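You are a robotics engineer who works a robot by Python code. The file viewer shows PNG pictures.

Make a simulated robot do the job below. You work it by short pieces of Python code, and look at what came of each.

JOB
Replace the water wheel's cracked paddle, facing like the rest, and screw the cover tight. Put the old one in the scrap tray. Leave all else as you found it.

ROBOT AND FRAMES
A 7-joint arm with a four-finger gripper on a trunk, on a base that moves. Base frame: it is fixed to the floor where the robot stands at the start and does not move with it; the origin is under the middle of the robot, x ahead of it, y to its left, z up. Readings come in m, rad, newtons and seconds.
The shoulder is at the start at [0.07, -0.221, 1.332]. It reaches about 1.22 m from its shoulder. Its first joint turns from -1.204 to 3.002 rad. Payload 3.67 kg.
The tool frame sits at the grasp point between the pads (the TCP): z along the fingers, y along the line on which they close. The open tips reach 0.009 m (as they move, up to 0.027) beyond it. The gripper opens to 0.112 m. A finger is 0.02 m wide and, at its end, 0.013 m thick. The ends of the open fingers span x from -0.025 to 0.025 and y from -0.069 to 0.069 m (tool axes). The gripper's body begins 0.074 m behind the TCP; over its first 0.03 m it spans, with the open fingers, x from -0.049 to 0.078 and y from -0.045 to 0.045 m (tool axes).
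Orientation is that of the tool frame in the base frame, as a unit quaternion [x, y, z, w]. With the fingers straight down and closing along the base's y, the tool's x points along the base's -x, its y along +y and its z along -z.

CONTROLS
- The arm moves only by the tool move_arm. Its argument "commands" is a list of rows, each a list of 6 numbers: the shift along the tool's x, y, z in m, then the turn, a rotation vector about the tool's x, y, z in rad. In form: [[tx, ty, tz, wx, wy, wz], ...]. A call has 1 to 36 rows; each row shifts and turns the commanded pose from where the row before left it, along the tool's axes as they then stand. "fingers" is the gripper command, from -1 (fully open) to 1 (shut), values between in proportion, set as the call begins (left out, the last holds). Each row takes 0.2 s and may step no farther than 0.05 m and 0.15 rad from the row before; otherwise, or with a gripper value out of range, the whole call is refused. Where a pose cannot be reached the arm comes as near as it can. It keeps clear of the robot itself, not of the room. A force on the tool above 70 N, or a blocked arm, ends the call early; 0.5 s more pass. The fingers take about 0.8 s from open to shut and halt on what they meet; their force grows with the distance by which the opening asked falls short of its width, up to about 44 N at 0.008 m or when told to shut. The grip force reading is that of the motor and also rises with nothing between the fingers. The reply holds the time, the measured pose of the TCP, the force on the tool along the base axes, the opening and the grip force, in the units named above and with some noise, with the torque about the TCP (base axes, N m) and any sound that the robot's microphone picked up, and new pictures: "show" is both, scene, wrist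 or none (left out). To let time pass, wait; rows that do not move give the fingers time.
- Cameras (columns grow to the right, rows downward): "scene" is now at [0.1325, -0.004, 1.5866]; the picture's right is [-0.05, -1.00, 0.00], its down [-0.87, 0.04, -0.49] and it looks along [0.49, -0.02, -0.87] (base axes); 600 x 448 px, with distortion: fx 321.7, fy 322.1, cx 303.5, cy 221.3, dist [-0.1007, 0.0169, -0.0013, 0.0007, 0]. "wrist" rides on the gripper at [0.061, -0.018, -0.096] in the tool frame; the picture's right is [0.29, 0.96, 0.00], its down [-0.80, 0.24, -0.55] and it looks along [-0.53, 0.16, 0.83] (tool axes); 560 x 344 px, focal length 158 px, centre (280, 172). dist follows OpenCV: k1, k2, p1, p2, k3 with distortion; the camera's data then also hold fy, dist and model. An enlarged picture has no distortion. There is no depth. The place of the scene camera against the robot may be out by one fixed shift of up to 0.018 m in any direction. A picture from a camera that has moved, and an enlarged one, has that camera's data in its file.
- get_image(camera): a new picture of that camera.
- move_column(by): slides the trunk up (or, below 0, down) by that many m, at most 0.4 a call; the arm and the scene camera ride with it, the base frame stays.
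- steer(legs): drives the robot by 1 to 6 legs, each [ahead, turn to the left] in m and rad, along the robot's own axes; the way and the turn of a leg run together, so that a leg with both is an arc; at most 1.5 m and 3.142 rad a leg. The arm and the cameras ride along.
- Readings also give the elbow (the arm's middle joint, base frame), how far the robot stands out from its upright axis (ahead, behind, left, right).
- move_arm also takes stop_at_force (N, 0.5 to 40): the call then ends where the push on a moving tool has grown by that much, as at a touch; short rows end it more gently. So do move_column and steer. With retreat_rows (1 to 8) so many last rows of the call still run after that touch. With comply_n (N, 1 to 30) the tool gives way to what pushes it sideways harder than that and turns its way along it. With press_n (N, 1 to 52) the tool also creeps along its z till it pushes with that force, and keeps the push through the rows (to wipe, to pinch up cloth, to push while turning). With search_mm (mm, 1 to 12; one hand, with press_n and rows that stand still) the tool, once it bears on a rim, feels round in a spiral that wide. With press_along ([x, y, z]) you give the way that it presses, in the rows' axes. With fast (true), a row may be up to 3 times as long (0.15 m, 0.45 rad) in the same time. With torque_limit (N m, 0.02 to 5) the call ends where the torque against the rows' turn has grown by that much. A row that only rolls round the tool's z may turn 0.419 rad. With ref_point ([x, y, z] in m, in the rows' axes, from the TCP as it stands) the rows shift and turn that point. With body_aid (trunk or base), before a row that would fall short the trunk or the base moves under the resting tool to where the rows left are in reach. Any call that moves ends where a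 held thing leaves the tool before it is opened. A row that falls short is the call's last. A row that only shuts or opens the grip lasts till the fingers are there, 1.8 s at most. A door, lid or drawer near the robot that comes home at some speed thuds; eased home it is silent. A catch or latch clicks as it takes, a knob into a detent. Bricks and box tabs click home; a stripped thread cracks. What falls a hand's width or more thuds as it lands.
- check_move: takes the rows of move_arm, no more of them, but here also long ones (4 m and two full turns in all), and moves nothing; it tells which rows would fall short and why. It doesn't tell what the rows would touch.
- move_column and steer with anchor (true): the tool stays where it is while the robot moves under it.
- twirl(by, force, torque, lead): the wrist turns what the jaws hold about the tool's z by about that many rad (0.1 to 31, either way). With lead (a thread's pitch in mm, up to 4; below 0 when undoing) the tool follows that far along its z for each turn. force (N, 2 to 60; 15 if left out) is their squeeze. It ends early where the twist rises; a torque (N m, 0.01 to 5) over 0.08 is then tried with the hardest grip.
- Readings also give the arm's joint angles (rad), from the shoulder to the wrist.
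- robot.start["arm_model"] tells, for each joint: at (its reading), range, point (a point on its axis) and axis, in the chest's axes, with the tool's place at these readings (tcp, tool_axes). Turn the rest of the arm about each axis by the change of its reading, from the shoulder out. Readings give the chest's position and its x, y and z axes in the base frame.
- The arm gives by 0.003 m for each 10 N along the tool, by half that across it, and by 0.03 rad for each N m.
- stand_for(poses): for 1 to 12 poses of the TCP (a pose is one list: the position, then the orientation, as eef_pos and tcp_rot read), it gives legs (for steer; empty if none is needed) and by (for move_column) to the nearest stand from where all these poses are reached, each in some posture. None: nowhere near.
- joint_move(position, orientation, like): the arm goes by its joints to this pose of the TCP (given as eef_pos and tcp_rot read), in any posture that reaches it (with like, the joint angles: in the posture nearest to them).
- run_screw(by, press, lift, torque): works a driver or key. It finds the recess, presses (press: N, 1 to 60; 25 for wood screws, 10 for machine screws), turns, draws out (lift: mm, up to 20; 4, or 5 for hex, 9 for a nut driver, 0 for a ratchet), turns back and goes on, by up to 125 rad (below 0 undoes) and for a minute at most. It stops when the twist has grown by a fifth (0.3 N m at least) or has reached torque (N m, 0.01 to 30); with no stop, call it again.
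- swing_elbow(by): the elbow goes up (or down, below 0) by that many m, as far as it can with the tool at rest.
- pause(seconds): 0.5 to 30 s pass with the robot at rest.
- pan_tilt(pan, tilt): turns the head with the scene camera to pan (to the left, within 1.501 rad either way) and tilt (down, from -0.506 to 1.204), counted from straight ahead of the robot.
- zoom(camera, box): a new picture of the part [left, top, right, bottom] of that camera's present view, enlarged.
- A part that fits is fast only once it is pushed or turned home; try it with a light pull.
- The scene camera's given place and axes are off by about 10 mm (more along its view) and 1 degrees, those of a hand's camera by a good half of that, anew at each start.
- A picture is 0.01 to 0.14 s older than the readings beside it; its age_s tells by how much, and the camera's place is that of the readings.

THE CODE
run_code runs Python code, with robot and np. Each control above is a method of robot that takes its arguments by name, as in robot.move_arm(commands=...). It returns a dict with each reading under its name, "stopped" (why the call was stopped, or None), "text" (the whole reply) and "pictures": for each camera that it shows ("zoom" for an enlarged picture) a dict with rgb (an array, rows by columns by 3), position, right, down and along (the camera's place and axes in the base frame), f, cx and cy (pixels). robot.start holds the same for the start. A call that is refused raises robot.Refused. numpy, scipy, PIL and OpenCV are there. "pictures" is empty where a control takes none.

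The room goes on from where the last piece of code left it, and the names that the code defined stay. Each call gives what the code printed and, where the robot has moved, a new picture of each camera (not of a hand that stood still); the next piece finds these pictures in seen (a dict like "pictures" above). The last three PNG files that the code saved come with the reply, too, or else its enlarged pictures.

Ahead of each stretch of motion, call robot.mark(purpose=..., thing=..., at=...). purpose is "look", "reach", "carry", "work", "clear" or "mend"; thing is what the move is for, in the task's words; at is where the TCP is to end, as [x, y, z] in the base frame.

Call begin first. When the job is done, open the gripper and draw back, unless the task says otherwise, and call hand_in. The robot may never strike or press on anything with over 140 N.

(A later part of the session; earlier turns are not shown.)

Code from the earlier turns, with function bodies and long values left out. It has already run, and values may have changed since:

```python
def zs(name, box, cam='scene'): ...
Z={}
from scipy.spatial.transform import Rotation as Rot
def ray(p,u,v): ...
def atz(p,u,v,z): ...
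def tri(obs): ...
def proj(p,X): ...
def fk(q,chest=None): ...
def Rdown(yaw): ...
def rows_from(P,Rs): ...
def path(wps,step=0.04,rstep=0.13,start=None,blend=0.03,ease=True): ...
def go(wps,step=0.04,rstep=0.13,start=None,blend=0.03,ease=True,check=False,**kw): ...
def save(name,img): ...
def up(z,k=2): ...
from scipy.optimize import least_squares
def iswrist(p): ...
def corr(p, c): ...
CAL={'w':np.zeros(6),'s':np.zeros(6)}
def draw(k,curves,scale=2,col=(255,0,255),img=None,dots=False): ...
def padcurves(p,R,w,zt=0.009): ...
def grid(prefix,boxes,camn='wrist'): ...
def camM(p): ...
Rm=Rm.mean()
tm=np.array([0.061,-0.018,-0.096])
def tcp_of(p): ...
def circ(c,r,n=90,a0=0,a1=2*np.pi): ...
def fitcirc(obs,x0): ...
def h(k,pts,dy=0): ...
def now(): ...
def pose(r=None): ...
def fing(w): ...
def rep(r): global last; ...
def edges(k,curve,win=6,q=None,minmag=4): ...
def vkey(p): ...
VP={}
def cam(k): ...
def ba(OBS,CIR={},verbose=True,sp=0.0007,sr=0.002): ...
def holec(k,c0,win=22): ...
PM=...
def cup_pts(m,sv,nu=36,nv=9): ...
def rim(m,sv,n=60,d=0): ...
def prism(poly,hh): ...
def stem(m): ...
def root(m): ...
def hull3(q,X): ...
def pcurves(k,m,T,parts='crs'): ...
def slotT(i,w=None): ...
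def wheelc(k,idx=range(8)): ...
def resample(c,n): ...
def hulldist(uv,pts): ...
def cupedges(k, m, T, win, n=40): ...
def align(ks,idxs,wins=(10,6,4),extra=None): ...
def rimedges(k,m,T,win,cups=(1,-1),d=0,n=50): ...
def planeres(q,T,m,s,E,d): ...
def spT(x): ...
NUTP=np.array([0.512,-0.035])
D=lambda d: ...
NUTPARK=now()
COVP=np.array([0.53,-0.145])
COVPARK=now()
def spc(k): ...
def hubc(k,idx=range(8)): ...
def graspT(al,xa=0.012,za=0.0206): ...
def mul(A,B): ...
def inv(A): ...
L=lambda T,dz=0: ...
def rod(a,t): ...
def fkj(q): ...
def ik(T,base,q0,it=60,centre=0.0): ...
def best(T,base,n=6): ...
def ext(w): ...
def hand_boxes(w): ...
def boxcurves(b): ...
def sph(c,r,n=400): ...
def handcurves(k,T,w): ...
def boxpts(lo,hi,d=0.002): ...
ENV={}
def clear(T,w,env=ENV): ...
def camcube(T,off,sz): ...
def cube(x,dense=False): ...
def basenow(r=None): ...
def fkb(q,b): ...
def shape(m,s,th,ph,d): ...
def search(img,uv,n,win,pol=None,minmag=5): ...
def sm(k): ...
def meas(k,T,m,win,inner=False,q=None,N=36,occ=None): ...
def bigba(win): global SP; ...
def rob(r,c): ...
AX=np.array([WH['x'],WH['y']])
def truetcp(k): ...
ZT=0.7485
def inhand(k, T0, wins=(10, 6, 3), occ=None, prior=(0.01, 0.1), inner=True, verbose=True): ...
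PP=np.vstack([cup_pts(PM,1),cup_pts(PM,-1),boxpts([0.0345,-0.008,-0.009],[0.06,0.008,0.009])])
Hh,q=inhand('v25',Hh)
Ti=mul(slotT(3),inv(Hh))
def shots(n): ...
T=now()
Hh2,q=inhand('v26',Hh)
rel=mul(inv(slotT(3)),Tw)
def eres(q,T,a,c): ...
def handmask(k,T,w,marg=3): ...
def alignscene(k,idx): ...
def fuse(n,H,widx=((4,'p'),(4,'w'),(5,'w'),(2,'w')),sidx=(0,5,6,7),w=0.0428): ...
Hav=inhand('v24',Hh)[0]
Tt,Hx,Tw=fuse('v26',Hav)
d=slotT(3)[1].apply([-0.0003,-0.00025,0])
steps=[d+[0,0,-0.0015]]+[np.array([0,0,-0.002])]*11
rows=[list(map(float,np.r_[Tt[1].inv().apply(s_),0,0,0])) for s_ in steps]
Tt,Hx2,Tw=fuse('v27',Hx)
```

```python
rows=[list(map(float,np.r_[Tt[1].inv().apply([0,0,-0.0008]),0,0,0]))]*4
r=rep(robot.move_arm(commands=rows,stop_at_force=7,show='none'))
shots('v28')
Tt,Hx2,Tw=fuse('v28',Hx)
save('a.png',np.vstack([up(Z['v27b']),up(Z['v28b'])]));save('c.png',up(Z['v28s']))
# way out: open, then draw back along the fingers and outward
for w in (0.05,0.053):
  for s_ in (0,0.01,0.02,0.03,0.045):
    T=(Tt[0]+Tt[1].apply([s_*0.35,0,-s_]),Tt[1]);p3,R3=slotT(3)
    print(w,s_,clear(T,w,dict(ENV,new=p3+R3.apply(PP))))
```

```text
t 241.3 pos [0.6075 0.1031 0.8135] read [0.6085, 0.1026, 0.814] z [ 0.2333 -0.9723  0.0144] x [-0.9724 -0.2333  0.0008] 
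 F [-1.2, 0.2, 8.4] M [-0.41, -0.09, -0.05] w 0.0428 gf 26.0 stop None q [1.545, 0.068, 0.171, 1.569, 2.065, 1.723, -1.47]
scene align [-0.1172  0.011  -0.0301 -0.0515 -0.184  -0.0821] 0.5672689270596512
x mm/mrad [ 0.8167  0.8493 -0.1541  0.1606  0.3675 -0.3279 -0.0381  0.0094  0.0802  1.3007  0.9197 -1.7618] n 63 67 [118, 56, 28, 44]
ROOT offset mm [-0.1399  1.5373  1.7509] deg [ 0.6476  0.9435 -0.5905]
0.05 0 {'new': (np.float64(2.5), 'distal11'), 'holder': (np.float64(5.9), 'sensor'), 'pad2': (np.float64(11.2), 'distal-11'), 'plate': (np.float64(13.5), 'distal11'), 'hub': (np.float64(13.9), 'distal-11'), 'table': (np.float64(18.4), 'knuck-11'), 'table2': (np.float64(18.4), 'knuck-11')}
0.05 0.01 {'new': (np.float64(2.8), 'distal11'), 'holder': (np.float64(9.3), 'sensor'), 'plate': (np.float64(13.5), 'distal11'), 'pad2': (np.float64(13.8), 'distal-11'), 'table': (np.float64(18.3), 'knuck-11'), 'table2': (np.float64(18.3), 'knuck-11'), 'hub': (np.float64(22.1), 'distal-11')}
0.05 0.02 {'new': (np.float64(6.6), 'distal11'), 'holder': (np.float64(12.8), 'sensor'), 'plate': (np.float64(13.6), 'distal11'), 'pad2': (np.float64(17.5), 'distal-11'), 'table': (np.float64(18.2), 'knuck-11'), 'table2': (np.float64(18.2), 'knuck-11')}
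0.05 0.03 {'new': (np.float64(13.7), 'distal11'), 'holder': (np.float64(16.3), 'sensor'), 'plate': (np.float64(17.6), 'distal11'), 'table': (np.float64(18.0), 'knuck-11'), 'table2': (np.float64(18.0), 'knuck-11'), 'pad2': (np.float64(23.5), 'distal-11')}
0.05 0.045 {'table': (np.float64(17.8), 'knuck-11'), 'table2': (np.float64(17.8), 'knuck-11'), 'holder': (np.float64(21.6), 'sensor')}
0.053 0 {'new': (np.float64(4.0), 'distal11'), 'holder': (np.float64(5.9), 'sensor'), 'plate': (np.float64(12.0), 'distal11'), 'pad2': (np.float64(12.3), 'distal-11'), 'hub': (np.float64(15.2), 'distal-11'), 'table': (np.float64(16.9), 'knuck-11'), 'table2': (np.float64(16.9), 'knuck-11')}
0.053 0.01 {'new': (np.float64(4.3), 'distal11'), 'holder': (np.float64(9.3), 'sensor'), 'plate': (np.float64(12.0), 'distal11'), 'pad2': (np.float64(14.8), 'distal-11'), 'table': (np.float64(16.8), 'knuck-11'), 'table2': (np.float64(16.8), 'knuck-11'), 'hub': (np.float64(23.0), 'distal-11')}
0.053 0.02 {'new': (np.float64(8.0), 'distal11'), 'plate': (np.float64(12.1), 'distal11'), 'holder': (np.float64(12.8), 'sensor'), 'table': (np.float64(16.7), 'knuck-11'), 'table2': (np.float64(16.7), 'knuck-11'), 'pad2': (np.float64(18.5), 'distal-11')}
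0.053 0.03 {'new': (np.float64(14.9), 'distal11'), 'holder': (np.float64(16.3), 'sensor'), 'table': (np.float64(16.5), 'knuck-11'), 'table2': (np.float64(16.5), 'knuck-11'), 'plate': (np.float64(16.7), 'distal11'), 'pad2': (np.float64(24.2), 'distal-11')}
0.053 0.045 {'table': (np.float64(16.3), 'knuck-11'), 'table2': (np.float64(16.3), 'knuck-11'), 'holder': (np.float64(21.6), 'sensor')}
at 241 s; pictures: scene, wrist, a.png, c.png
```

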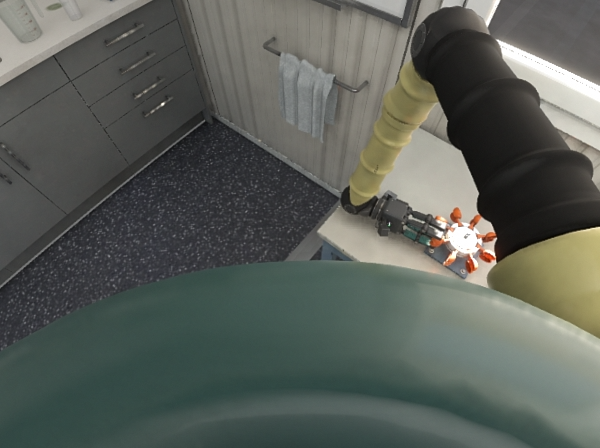

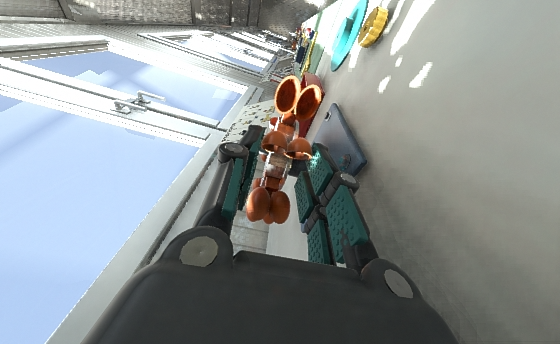

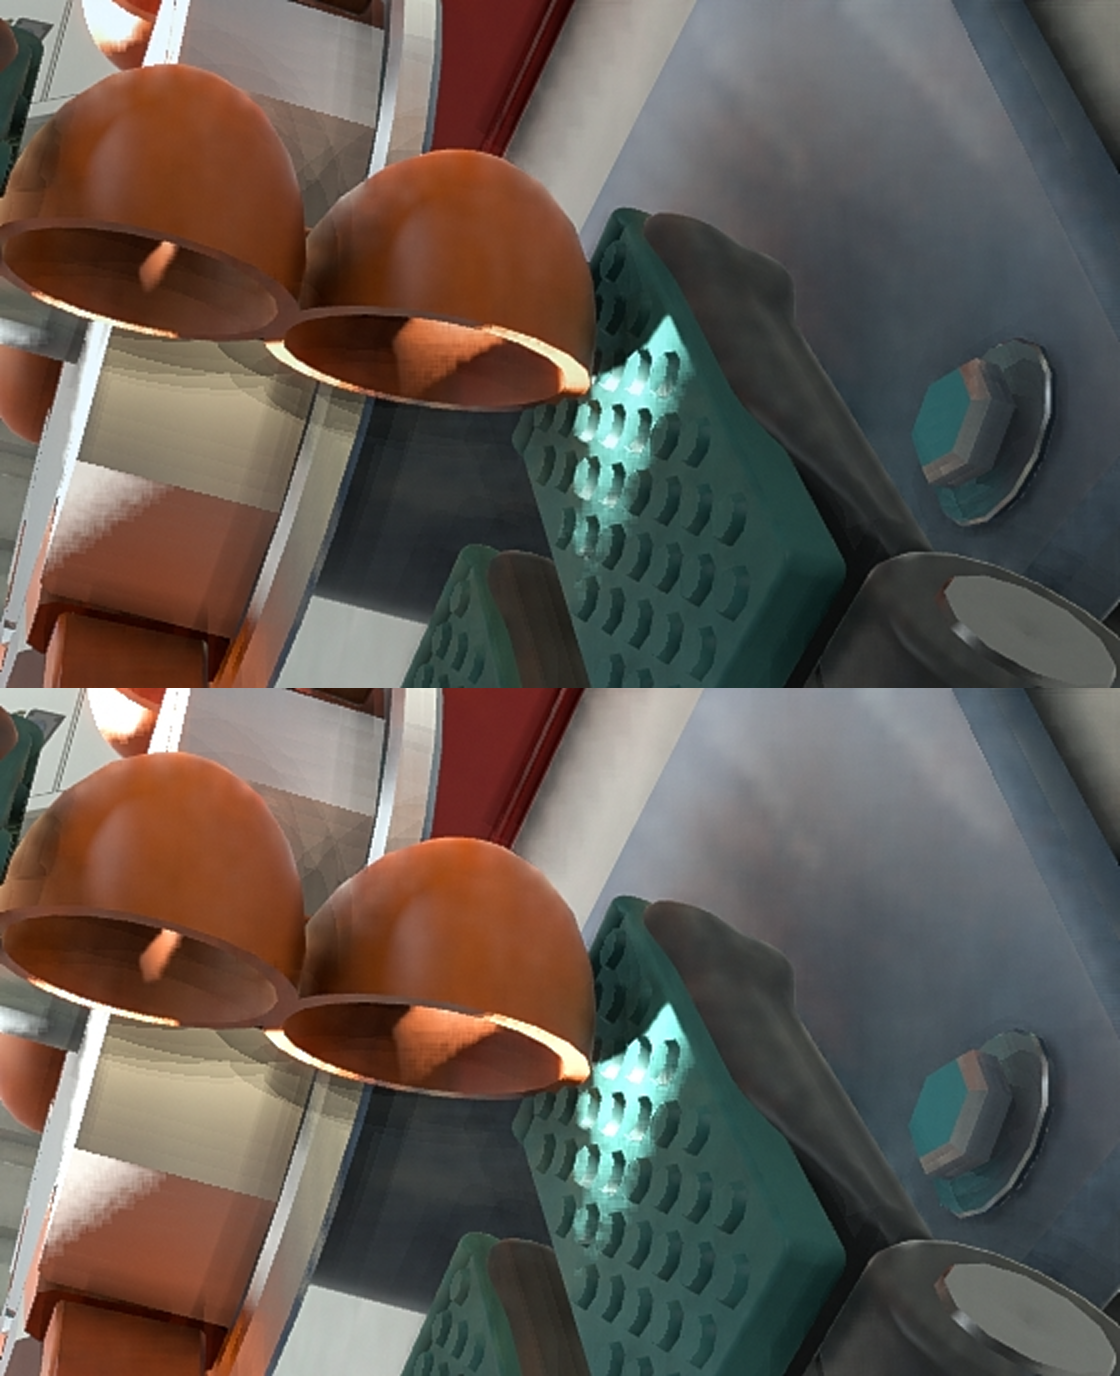

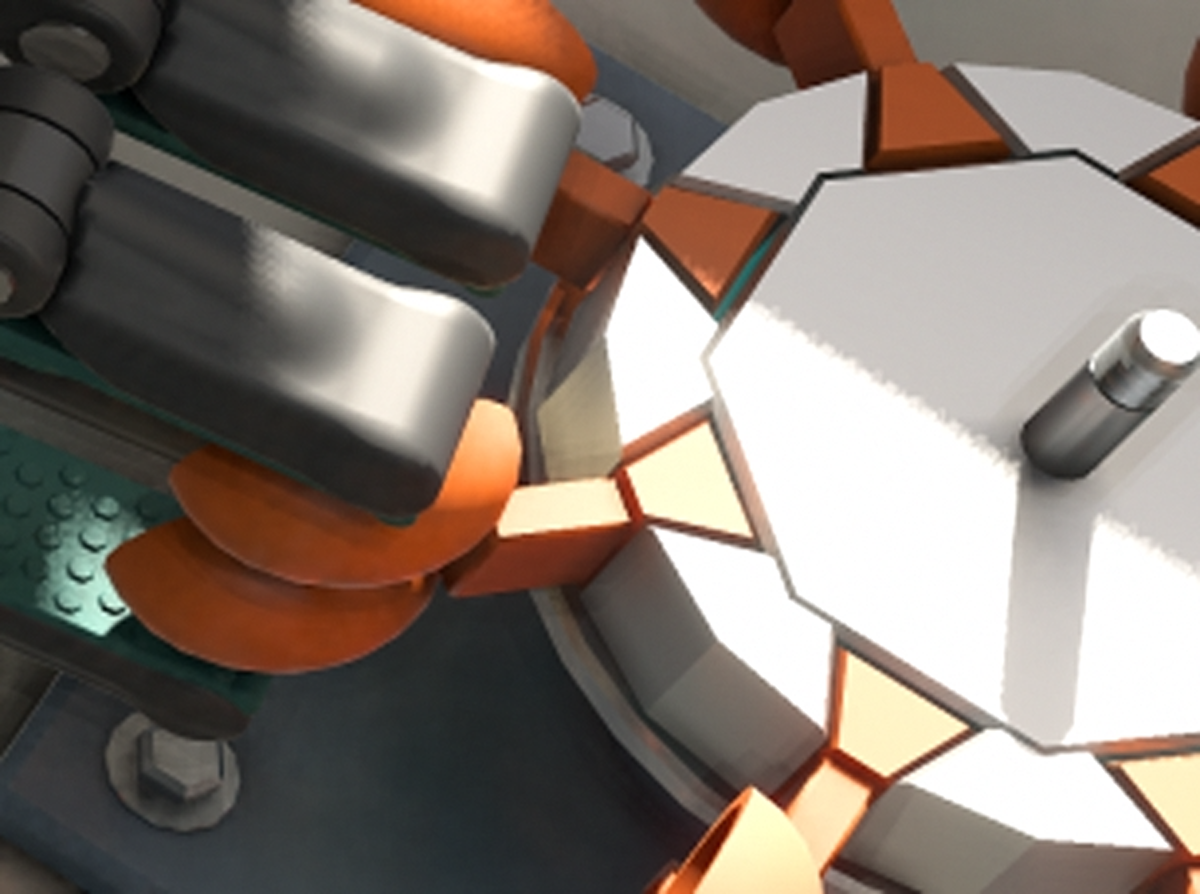

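```python
T=now()
up3=T[1].inv().apply([0,0,0.0015])
p1_=T[0]+[0,0,0.003]
o1=p1_+T[1].apply([0.010,0,-0.032]);o2=o1+T[1].apply([0.012,0,-0.018])+[0,0,0.03];o3=o2+T[1].apply([0.005,0,0])+[0,0,0.075]
P,Rs=path([(o1,T[1]),(o2,T[1]),(o3,T[1])],step=0.018,blend=0.012,start=(p1_,T[1]))
p3,R3=slotT(3);ENV['new']=p3+R3.apply(PP)
for p,R in zip(P,Rs): print(p,{k:float(v[0]) for k,v in clear((p,R),0.053).items()})
rows=[list(map(float,np.r_[up3,0,0,0]))]*2+[[0]*6]+rows_from(P,Rs)
print(robot.check_move(commands=rows)['text'])
robot.mark(purpose='clear',thing='spare paddle',at=list(o3))
r=rep(robot.move_arm(commands=rows,fingers=fing(0.054),show='none'))
Z['v29s']=zs('a',[425,220,470,255],'scene');Z['v29S']=zs('a',[425,205,505,280],'scene')
save('a.png',up(Z['v29s']));save('b.png',draw('v29S',wheelc('v29S')))
b=basenow()
for yaw in (150,90,30,-30):
    for nm,pp in (('cover',[*COVP,0.781]),('coverup',[*COVP,0.89]),('nut',[*NUTP,0.7775]),('axis',[*AX,0.86])):
        o=best((np.array(pp),D(yaw)),b,5);print(yaw,nm,[(round(float(x[0]),2),np.round(x[1],2).tolist()) for x in o[:3]])
```

```text
[0.6075 0.1031 0.8165] {'new': 0.9, 'holder': 7.0, 'pad2': 10.8, 'hub': 12.5, 'plate': 15.2, 'table': 20.1, 'table2': 20.1}
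[0.6033 0.1102 0.8164] {'new': 1.0, 'holder': 9.3, 'pad2': 12.9, 'plate': 15.2, 'hub': 19.0, 'table': 20.0, 'table2': 20.0}
[0.5949 0.1241 0.8164] {'new': 7.1, 'holder': 14.2, 'plate': 15.9, 'pad2': 18.4, 'table': 20.0, 'table2': 20.0}
[0.5871 0.1346 0.8225] {'new': 14.6, 'holder': 20.0}
[0.5801 0.1414 0.8352] {'new': 22.0}
[0.5748 0.1458 0.8494] {}
[0.5731 0.1463 0.8654] {}
[0.5721 0.1461 0.8817] {}
[0.571  0.1458 0.898 ] {}
[0.57   0.1456 0.9143] {}
[0.5695 0.1455 0.9208] {}
every row is in reach
t 244.4 pos [0.5699 0.1459 0.9189] read [0.5712, 0.1448, 0.9194] z [ 0.232  -0.9727  0.007 ] x [-0.9727 -0.232   0.005 ] 
 F [0.7, 1.0, 0.3] M [0.01, 0.0, -0.04] w 0.054 gf 0.1 stop None q [1.745, -0.009, 0.199, 1.747, 2.18, 1.738, -1.466]
150 cover [(0.19, [1.88, 0.58, -0.41, 2.33, -0.47, 0.54, -2.08]), (0.19, [1.83, 0.49, -0.44, 2.33, -0.58, 0.6, -1.91]), (0.19, [1.82, 0.47, -0.45, 2.33, -0.59, 0.61, -1.88])]
150 coverup [(0.03, [2.17, 0.52, -0.6, 2.48, -0.57, 0.45, -2.05]), (0.03, [2.17, 0.52, -0.6, 2.48, -0.57, 0.45, -2.05]), (0.03, [2.16, 0.51, -0.6, 2.48, -0.59, 0.45, -2.03])]
150 nut [(0.17, [1.43, 1.42, 0.76, 2.34, 0.79, 0.97, 2.5]), (0.17, [1.44, 1.42, 0.75, 2.34, 0.79, 0.97, 2.5]), (0.17, [1.46, 1.41, 0.73, 2.34, 0.79, 0.96, 2.51])]
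150 axis [(0.34, [1.68, 1.42, 0.86, 2.18, 1.21, 1.08, 2.16]), (0.33, [2.14, 0.39, -0.28, 2.18, -0.42, 0.09, -1.89]), (0.33, [2.23, 0.75, -0.11, 2.18, -1.89, -0.36, -0.61])]
90 cover [(0.19, [2.18, 2.25, 0.35, 2.33, 0.8, 1.37, 2.76]), (0.19, [1.8, 0.44, -0.46, 2.33, -0.62, 0.63, -0.78]), (0.19, [1.79, 0.42, -0.47, 2.33, -0.64, 0.64, -0.75])]
90 coverup [(0.03, [2.27, 0.64, -0.59, 2.48, -0.28, 0.38, -1.36]), (0.03, [2.15, 0.49, -0.61, 2.48, -0.63, 0.47, -0.93]), (0.03, [2.14, 0.48, -0.61, 2.48, -0.65, 0.48, -0.89])]
90 nut [(0.17, [1.9, 0.61, -0.14, 2.34, 0.12, 0.5, -1.51]), (0.17, [1.85, 0.37, -0.24, 2.34, -0.27, 0.52, -0.96]), (0.17, [1.78, 0.15, -0.34, 2.34, 2.6, -0.62, 2.59])]
90 axis [(0.33, [2.17, 0.47, -0.24, 2.18, 0.54, 0.1, -1.85]), (0.33, [2.15, 0.4, -0.28, 2.18, -0.31, 0.09, -0.96]), (0.33, [2.22, 0.67, -0.14, 2.18, -1.93, -0.28, 0.52])]
30 cover [(0.19, [1.26, 1.7, 0.9, 2.33, 0.81, 0.89, -1.98]), (0.19, [1.59, 1.76, 0.62, 2.33, -2.32, -0.95, 1.09]), (0.19, [1.82, 0.47, -0.45, 2.33, -0.6, 0.61, 0.22])]
30 coverup [(0.03, [1.37, 1.91, 1.05, 2.48, -2.13, -1.11, 0.96]), (0.03, [2.43, 0.82, -0.6, 2.48, 0.24, 0.38, -0.92]), (0.03, [2.31, 0.69, -0.59, 2.48, -0.15, 0.37, -0.47])]
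30 nut [(0.17, [1.67, 1.36, 0.49, 2.34, -2.37, -0.91, 1.52]), (0.17, [1.93, 0.85, -0.03, 2.34, 0.45, 0.58, -0.95]), (0.17, [1.89, 0.52, -0.17, 2.34, -0.02, 0.5, -0.26])]
30 axis [(0.34, [2.24, 1.03, 0.06, 2.18, -1.85, -0.64, 1.3]), (0.34, [2.16, 0.44, -0.26, 2.18, 0.11, 0.08, -0.34]), (0.34, [2.15, 0.42, -0.27, 2.18, -0.12, 0.08, -0.11])]
-30 cover [(0.19, [2.17, 1.09, -0.35, 2.33, 0.4, 0.52, -0.15]), (0.19, [2.1, 0.99, -0.34, 2.33, 0.24, 0.48, 0.08]), (0.19, [1.93, 0.68, -0.39, 2.33, -0.31, 0.5, 0.83])]
-30 coverup [(0.03, [2.41, 0.8, -0.6, 2.48, 0.18, 0.37, 0.2]), (0.03, [2.36, 0.74, -0.59, 2.48, 0.01, 0.36, 0.39]), (0.03, [2.34, 0.72, -0.59, 2.48, -0.06, 0.37, 0.47])]
-30 nut [(0.17, [1.3, 1.44, 0.9, 2.34, -2.35, -0.99, 2.48]), (0.17, [1.84, 1.24, 0.26, 2.34, 0.73, 0.82, -0.44]), (0.17, [1.91, 1.08, 0.1, 2.34, 0.65, 0.7, -0.24])]
-30 axis [(0.34, [1.94, 1.37, 0.56, 2.18, 1.23, 1.0, -0.96]), (0.34, [1.97, 1.36, 0.53, 2.18, 1.23, 1.0, -0.95]), (0.34, [2.14, 0.39, -0.28, 2.18, -0.42, 0.09, 1.25])]
at 244 s; pictures: scene, wrist, a.png, b.png
```

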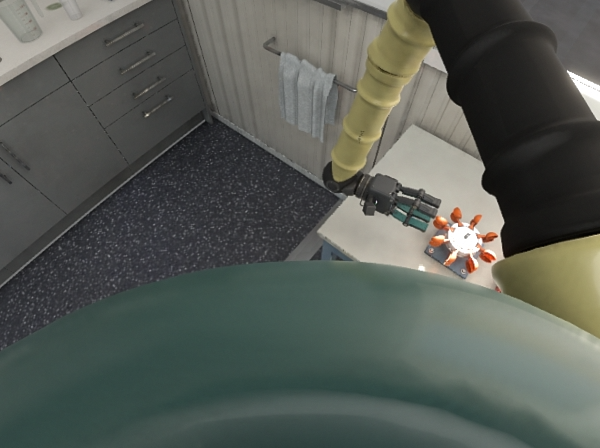

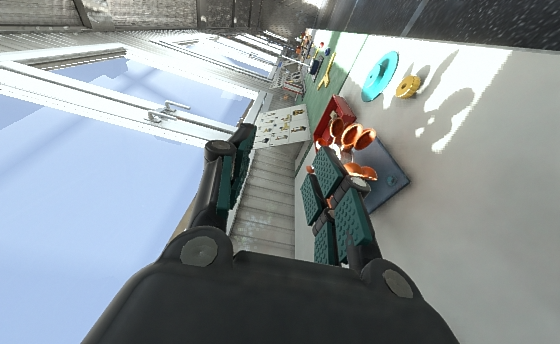

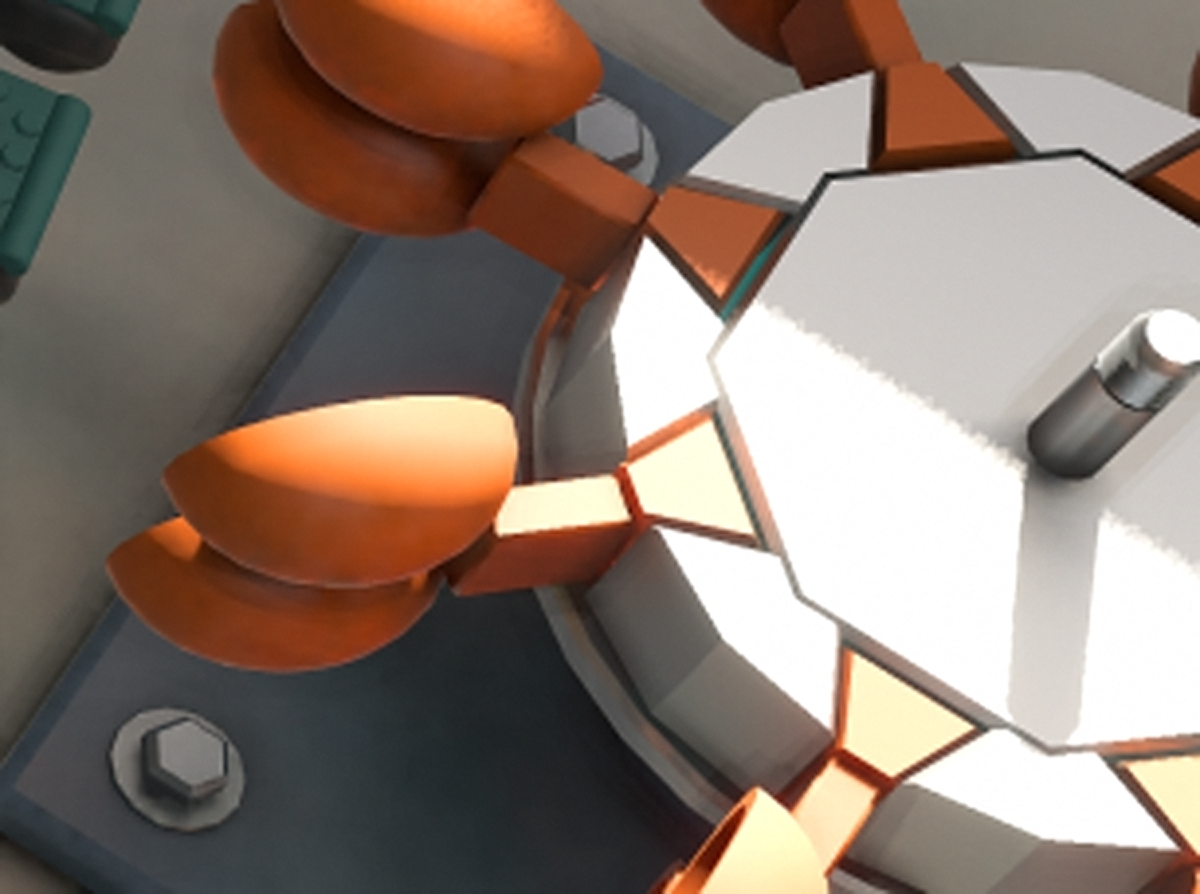

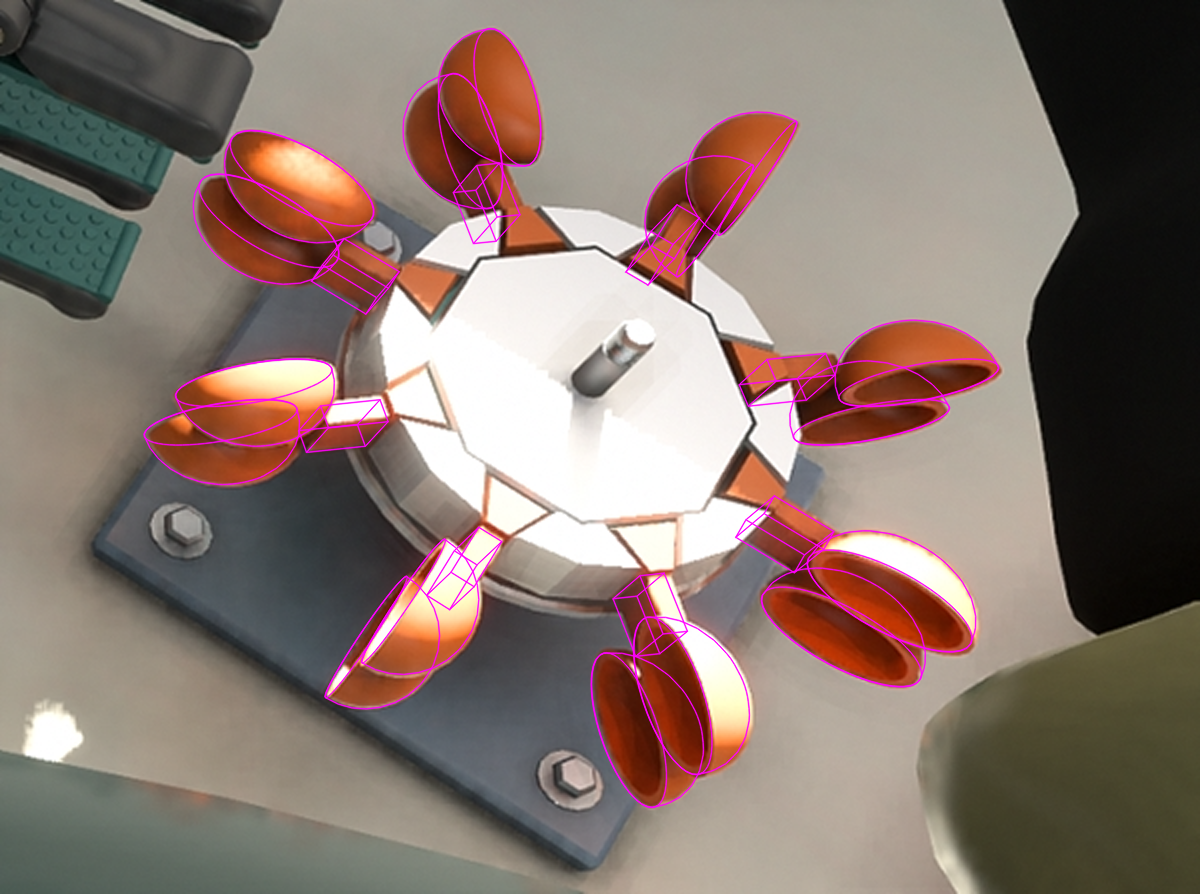

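```python
robot.mark(purpose='reach',thing='cover',at=[*COVP,0.781])
r=rep(robot.steer(legs=[[0,-0.78]]));print(r['robot x, y, heading'],r['chest position'])
Z['v30s']=zs('a',[295,210,375,270],'scene')
cz=ZT+0.0749-0.0749
Cc=[circ([*COVPARK[0][:2],ZT+0.004],0.0456),circ([*COVPARK[0][:2],ZT+0.0148],0.021),circ([*NUTPARK[0][:2],ZT+0.0155],0.015)]
save('a.png',draw('v30s',Cc))
CP0=COVPARK[0][:2]
wps=[([0.522,-0.18,0.895],D(-25)),([*CP0,0.86],D(-20)),([*CP0,0.805],D(-20))]
P,Rs=path(wps,step=0.035,rstep=0.14,blend=0.025);b=basenow();q_=np.array(r['joint angles'])
ENV['tray']=boxpts([0.605,-0.262,ZT],[0.757,-0.112,0.782],0.006);ENV['cover']=np.vstack([circ([*CP0,ZT+0.004],0.0456),circ([*CP0,ZT+0.015],0.021)])
for p,R in zip(P,Rs):
    q_,e,m,el=ik((p,R),b,q_);print(p,{k:float(v[0]) for k,v in clear((p,R),0.056).items()},np.round(q_,2))
print(robot.check_move(commands=rows_from(P,Rs))['text'])
```

```text
t 246.9 pos [ 0.5058 -0.2999  0.9192] read [0.5062, -0.3008, 0.9188] z [-0.5236 -0.8519  0.0078] x [-0.8519  0.5237  0.0047] 
 F [0.0, -0.3, 1.0] M [-0.01, -0.01, 0.03] w 0.054 gf 0.0 stop None q [1.737, -0.016, 0.192, 1.738, 2.183, 1.733, -1.468]
[0.0008, 0.0018, 0.005] [-0.0, 0.0005, 1.3372]
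[ 0.5058 -0.2999  0.9192] {} [ 1.74 -0.02  0.19  1.74  2.18  1.73 -1.47]
[ 0.5064 -0.2948  0.9181] {} [ 1.76 -0.    0.22  1.76  2.17  1.69 -1.46]
[ 0.5078 -0.2846  0.9161] {} [ 1.8   0.02  0.26  1.8   2.14  1.59 -1.45]
[ 0.5092 -0.2744  0.914 ] {} [ 1.84  0.05  0.29  1.85  2.11  1.5  -1.44]
[ 0.5106 -0.2642  0.912 ] {} [ 1.88  0.09  0.33  1.9   2.07  1.4  -1.42]
[ 0.512  -0.254   0.9099] {} [ 1.92  0.13  0.35  1.94  2.02  1.31 -1.41]
[ 0.5133 -0.2438  0.9079] {} [ 1.95  0.17  0.38  1.99  1.97  1.21 -1.39]
[ 0.5147 -0.2337  0.9058] {} [ 1.98  0.21  0.39  2.03  1.91  1.1  -1.36]
[ 0.5161 -0.2235  0.9038] {} [ 2.    0.25  0.4   2.08  1.84  1.   -1.33]
[ 0.5175 -0.2133  0.9017] {} [ 2.02  0.3   0.41  2.12  1.75  0.9  -1.29]
[ 0.5189 -0.2031  0.8997] {} [ 2.04  0.34  0.4   2.16  1.65  0.79 -1.24]
[ 0.5203 -0.1929  0.8976] {} [ 2.05  0.39  0.4   2.2   1.53  0.69 -1.17]
[ 0.522  -0.1816  0.8937] {} [ 2.04  0.44  0.39  2.23  1.36  0.6  -1.08]
[ 0.5263 -0.1627  0.8778] {} [ 2.    0.42  0.42  2.21  1.3   0.58 -1.06]
[ 0.5302 -0.147   0.8511] {} [ 1.94  0.39  0.44  2.16  1.26  0.57 -1.05]
[ 0.5308 -0.1448  0.8184] {} [ 1.87  0.38  0.44  2.12  1.2   0.57 -1.01]
[ 0.5308 -0.1448  0.805 ] {'cover': 17.7} [ 1.84  0.38  0.44  2.1   1.18  0.57 -1.  ]
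every row is in reach
at 247 s; pictures: scene, wrist, a.png
```

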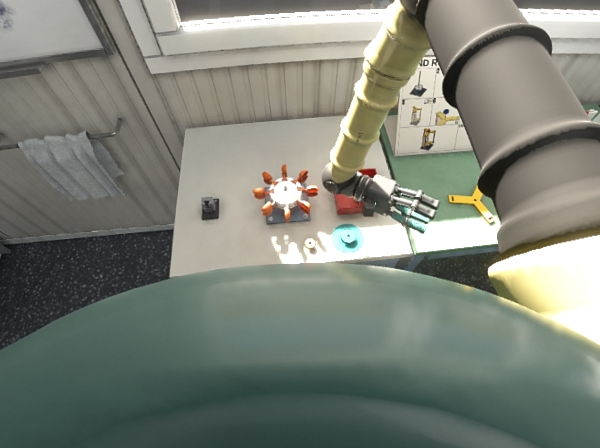

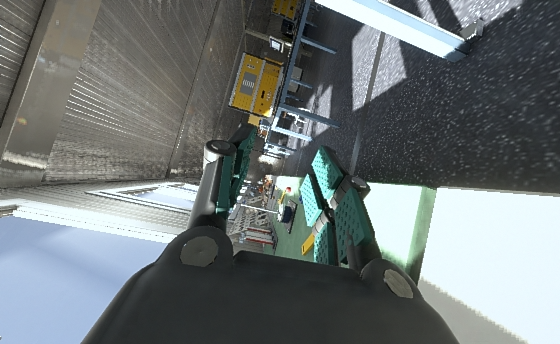

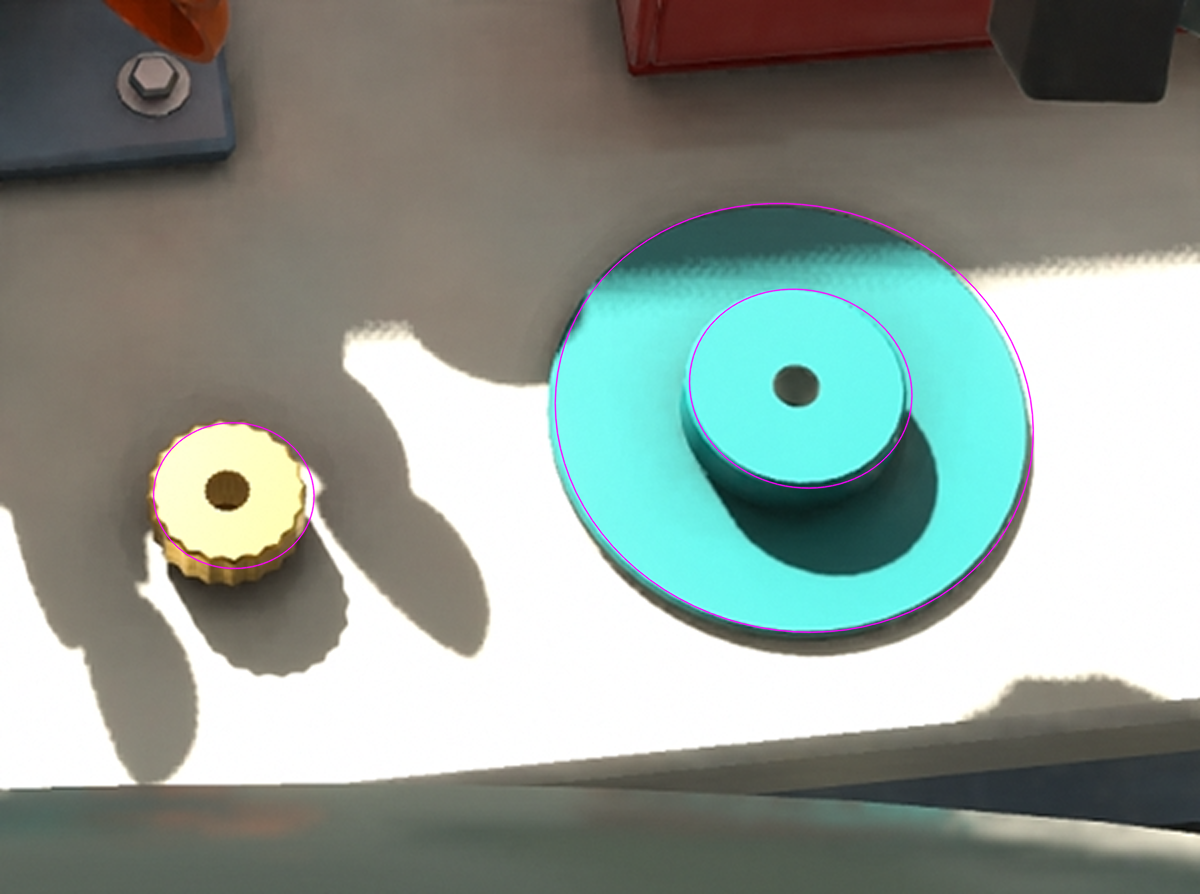

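```python
CP0=atz(cam('v30s'),796/2,385/2,ZT+0.0148)[:2];NP0=atz(cam('v30s'),227/2,490/2,ZT+0.0155)[:2];print(CP0,NP0)
robot.mark(purpose='reach',thing='cover',at=[*CP0,0.781])
wps=[([0.522,-0.18,0.895],D(-25)),([*CP0,0.86],D(-20)),([*CP0,0.80],D(-20))]
r=go(wps,step=0.035,rstep=0.14,blend=0.025,show='none')
Z['v31']=zs('a',[205,95,365,215],'wrist')
T=now();save('a.png',draw('v31',[circ([*CP0,ZT+0.004],0.0456),circ([*CP0,ZT+0.0148],0.021),circ([*CP0,ZT+0.0148],0.0043)]))
r=go([([*CP0,0.7812],D(-20))],step=0.005,stop_at_force=5,show='none')
if not r['stopped']:
    r=rep(robot.move_arm(commands=[[0]*6],fingers=fing(0.033),show='none'))
Z['v32']=zs('a',[205,95,365,215],'wrist');save('b.png',up(Z['v32']));COV2=now()
```

```text
[ 0.5311 -0.1442] [ 0.5135 -0.0353]
t 250.5 pos [ 0.5319 -0.1461  0.8002] read [0.5326, -0.1455, 0.8009] z [-0.0005 -0.0001 -1.    ] x [-0.9399  0.3416  0.0004] 
 F [-0.2, -0.2, -0.2] M [-0.01, 0.0, 0.0] w 0.054 gf 0.1 stop None q [1.848, 0.379, 0.443, 2.105, 1.194, 0.574, -1.012]
t 252.1 pos [ 0.5301 -0.1443  0.7798] read [0.5305, -0.1433, 0.7794] z [ 0.0002 -0.0002 -1.    ] x [-0.9396  0.3422 -0.0002] 
 F [-0.1, 0.2, 0.1] M [0.01, 0.02, 0.02] w 0.054 gf 0.0 stop None q [1.803, 0.377, 0.454, 2.08, 1.155, 0.583, -0.99]
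t 252.9 pos [ 0.5309 -0.1441  0.7815] read [0.5308, -0.1432, 0.7807] z [-0.0004  0.0032 -1.    ] x [-0.9399  0.3414  0.0015] 
 F [0.3, -1.0, 3.9] M [-0.1, 0.15, 0.03] w 0.0402 gf 34.5 stop None q [1.805, 0.379, 0.454, 2.082, 1.155, 0.581, -0.991]
at 253 s; pictures: scene, wrist, a.png, b.png
```

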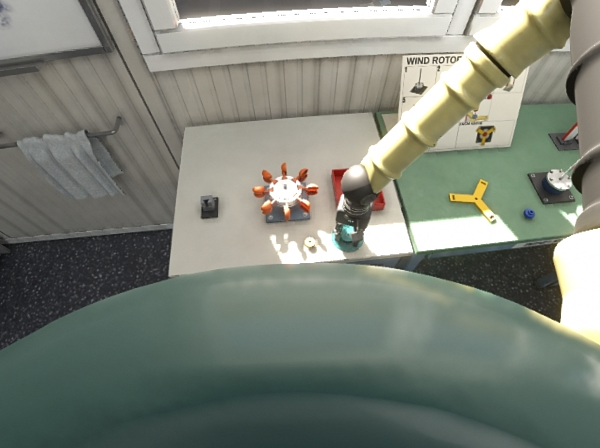

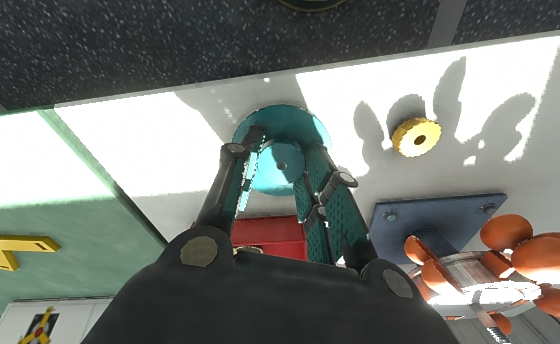

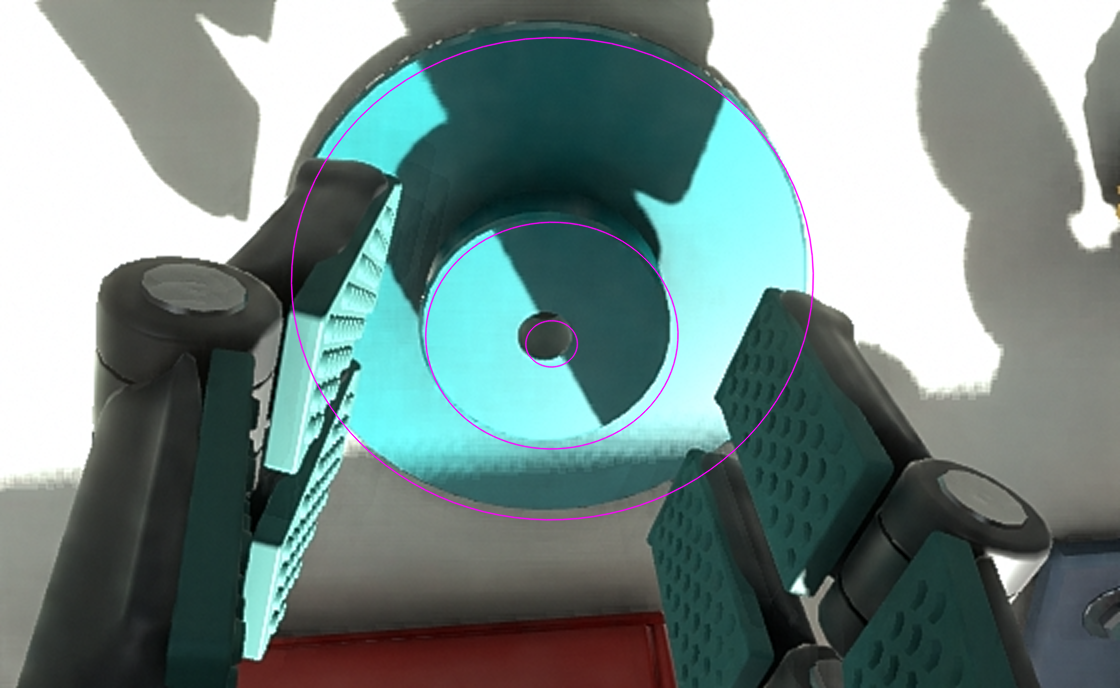

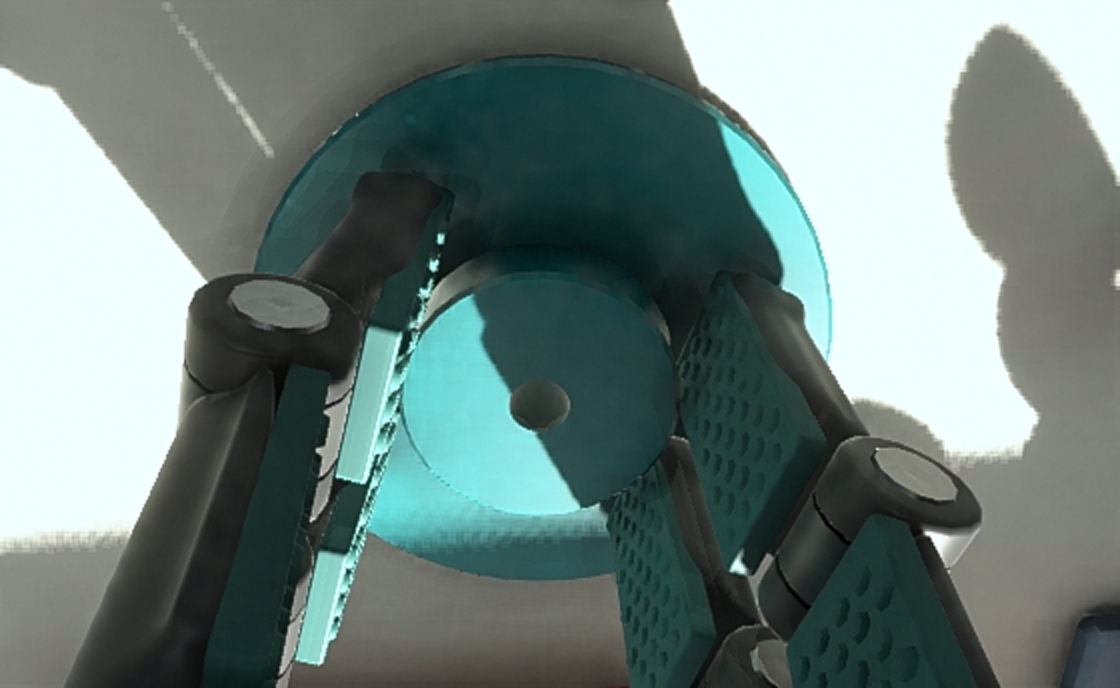

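```python
robot.mark(purpose='carry',thing='cover',at=[*AX,0.856])
T=now()
wps=[([*T[0][:2],0.885],D(-18)),([*(AX+[-0.006,-0.008]),0.903],D(0)),([*AX,0.8865],D(0))]
r=go(wps,step=0.03,blend=0.022,show='none')
def tool_cam(k):
    q=dict(Z[k]);Rc=Rm*Rot.from_rotvec(CAL['w'][3:]);q['position']=tm+Rm.apply(CAL['w'][:3]);q['right'],q['down'],q['along']=Rc.as_matrix().T;return q
def circ_in_hand(k,specs,x0,wins=(10,5,3),tilt=0.02):
    # specs: (dz along tool z from the reference, radius, list of angle ranges)
    q=tool_cam(k);x=np.r_[x0,0,0].astype(float)
    def pts(x,dz,r_,th): return x[:3]+Rot.from_rotvec([x[3],x[4],0]).apply(np.c_[r_*np.cos(th),r_*np.sin(th),th*0+dz])
    for win in wins:
        A=[]
        for dz,r_,rs in specs:
            th=np.concatenate([np.radians(np.arange(a,b_,4)) for a,b_ in rs]);uv=proj(q,pts(x,dz,r_,th));t=proj(q,pts(x,dz,r_,th+0.01))-uv;n=np.c_[-t[:,1],t[:,0]];n/=np.linalg.norm(n,axis=1)[:,None]
            E,ok=search(sm(k),uv,n,min(win,r_*1500),minmag=3);A.append((dz,r_,th[ok],n[ok],E[ok]))
        def res(x): return np.concatenate([x[3:]/tilt]+[rob(((proj(q,pts(x,dz,r_,th))-E)*n).sum(1),win/4) for dz,r_,th,n,E in A])
        s=least_squares(res,x,x_scale=0.001);x=s.x
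    print('centre',x[:3],'tilt deg',np.degrees(x[3:]),np.median(np.abs(s.fun)),len(s.fun));return x,[pts(x,dz,r_,np.linspace(0,6.29,80)) for dz,r_,_ in specs]
Z['v33']=zs('a',[205,95,365,215],'wrist');Z['v33w']=zs('a',[180,20,390,160],'wrist');Z['v33h']=zs('a',[235,135,329,193],'wrist');Z['v33s']=zs('a',[255,150,315,215],'scene');Z['v33S']=zs('a',[245,150,325,230],'scene')
CS=[(0.011,0.0456,[(-70,70),(165,215)]),(0,0.0044,[(0,360)])]
for k in ('v11','v12','v32'): circ_in_hand(k,CS,[0,0,0.018])
xc,C=circ_in_hand('v33',CS,[0,0,0.018]);T=now()
save('a.png',draw('v33',[T[0]+T[1].apply(c) for c in C]))
save('b.png',draw('v33s',[T[0]+T[1].apply(c) for c in C]+wheelc('v33s')));save('c.png',draw('v33w',wheelc('v33w')))
```

```text
t 255.8 pos [0.6503 0.0277 0.8862] read [0.6499, 0.0296, 0.8851] z [ 0.0014 -0.0063 -1.    ] x [-1.      0.0039 -0.0014] 
 F [-0.2, 0.0, -0.8] M [0.0, 0.01, -0.01] w 0.0402 gf 33.8 stop None q [1.892, 0.159, 0.682, 1.827, 1.756, 0.712, -1.7]
centre [-0.0004 -0.0008  0.0161] tilt deg [1.3718 1.4269] 0.7304958563237105 116
centre [-0.0004 -0.0007  0.0161] tilt deg [0.3166 1.603 ] 0.24634817802932776 133
centre [ 0.0016 -0.0005  0.0158] tilt deg [1.5653 1.3351] 0.47527498316032696 131
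centre [ 0.001  -0.0003  0.0165] tilt deg [0.9284 1.7705] 0.2133645627095976 133
at 256 s; pictures: scene, wrist, a.png, b.png, c.png
```

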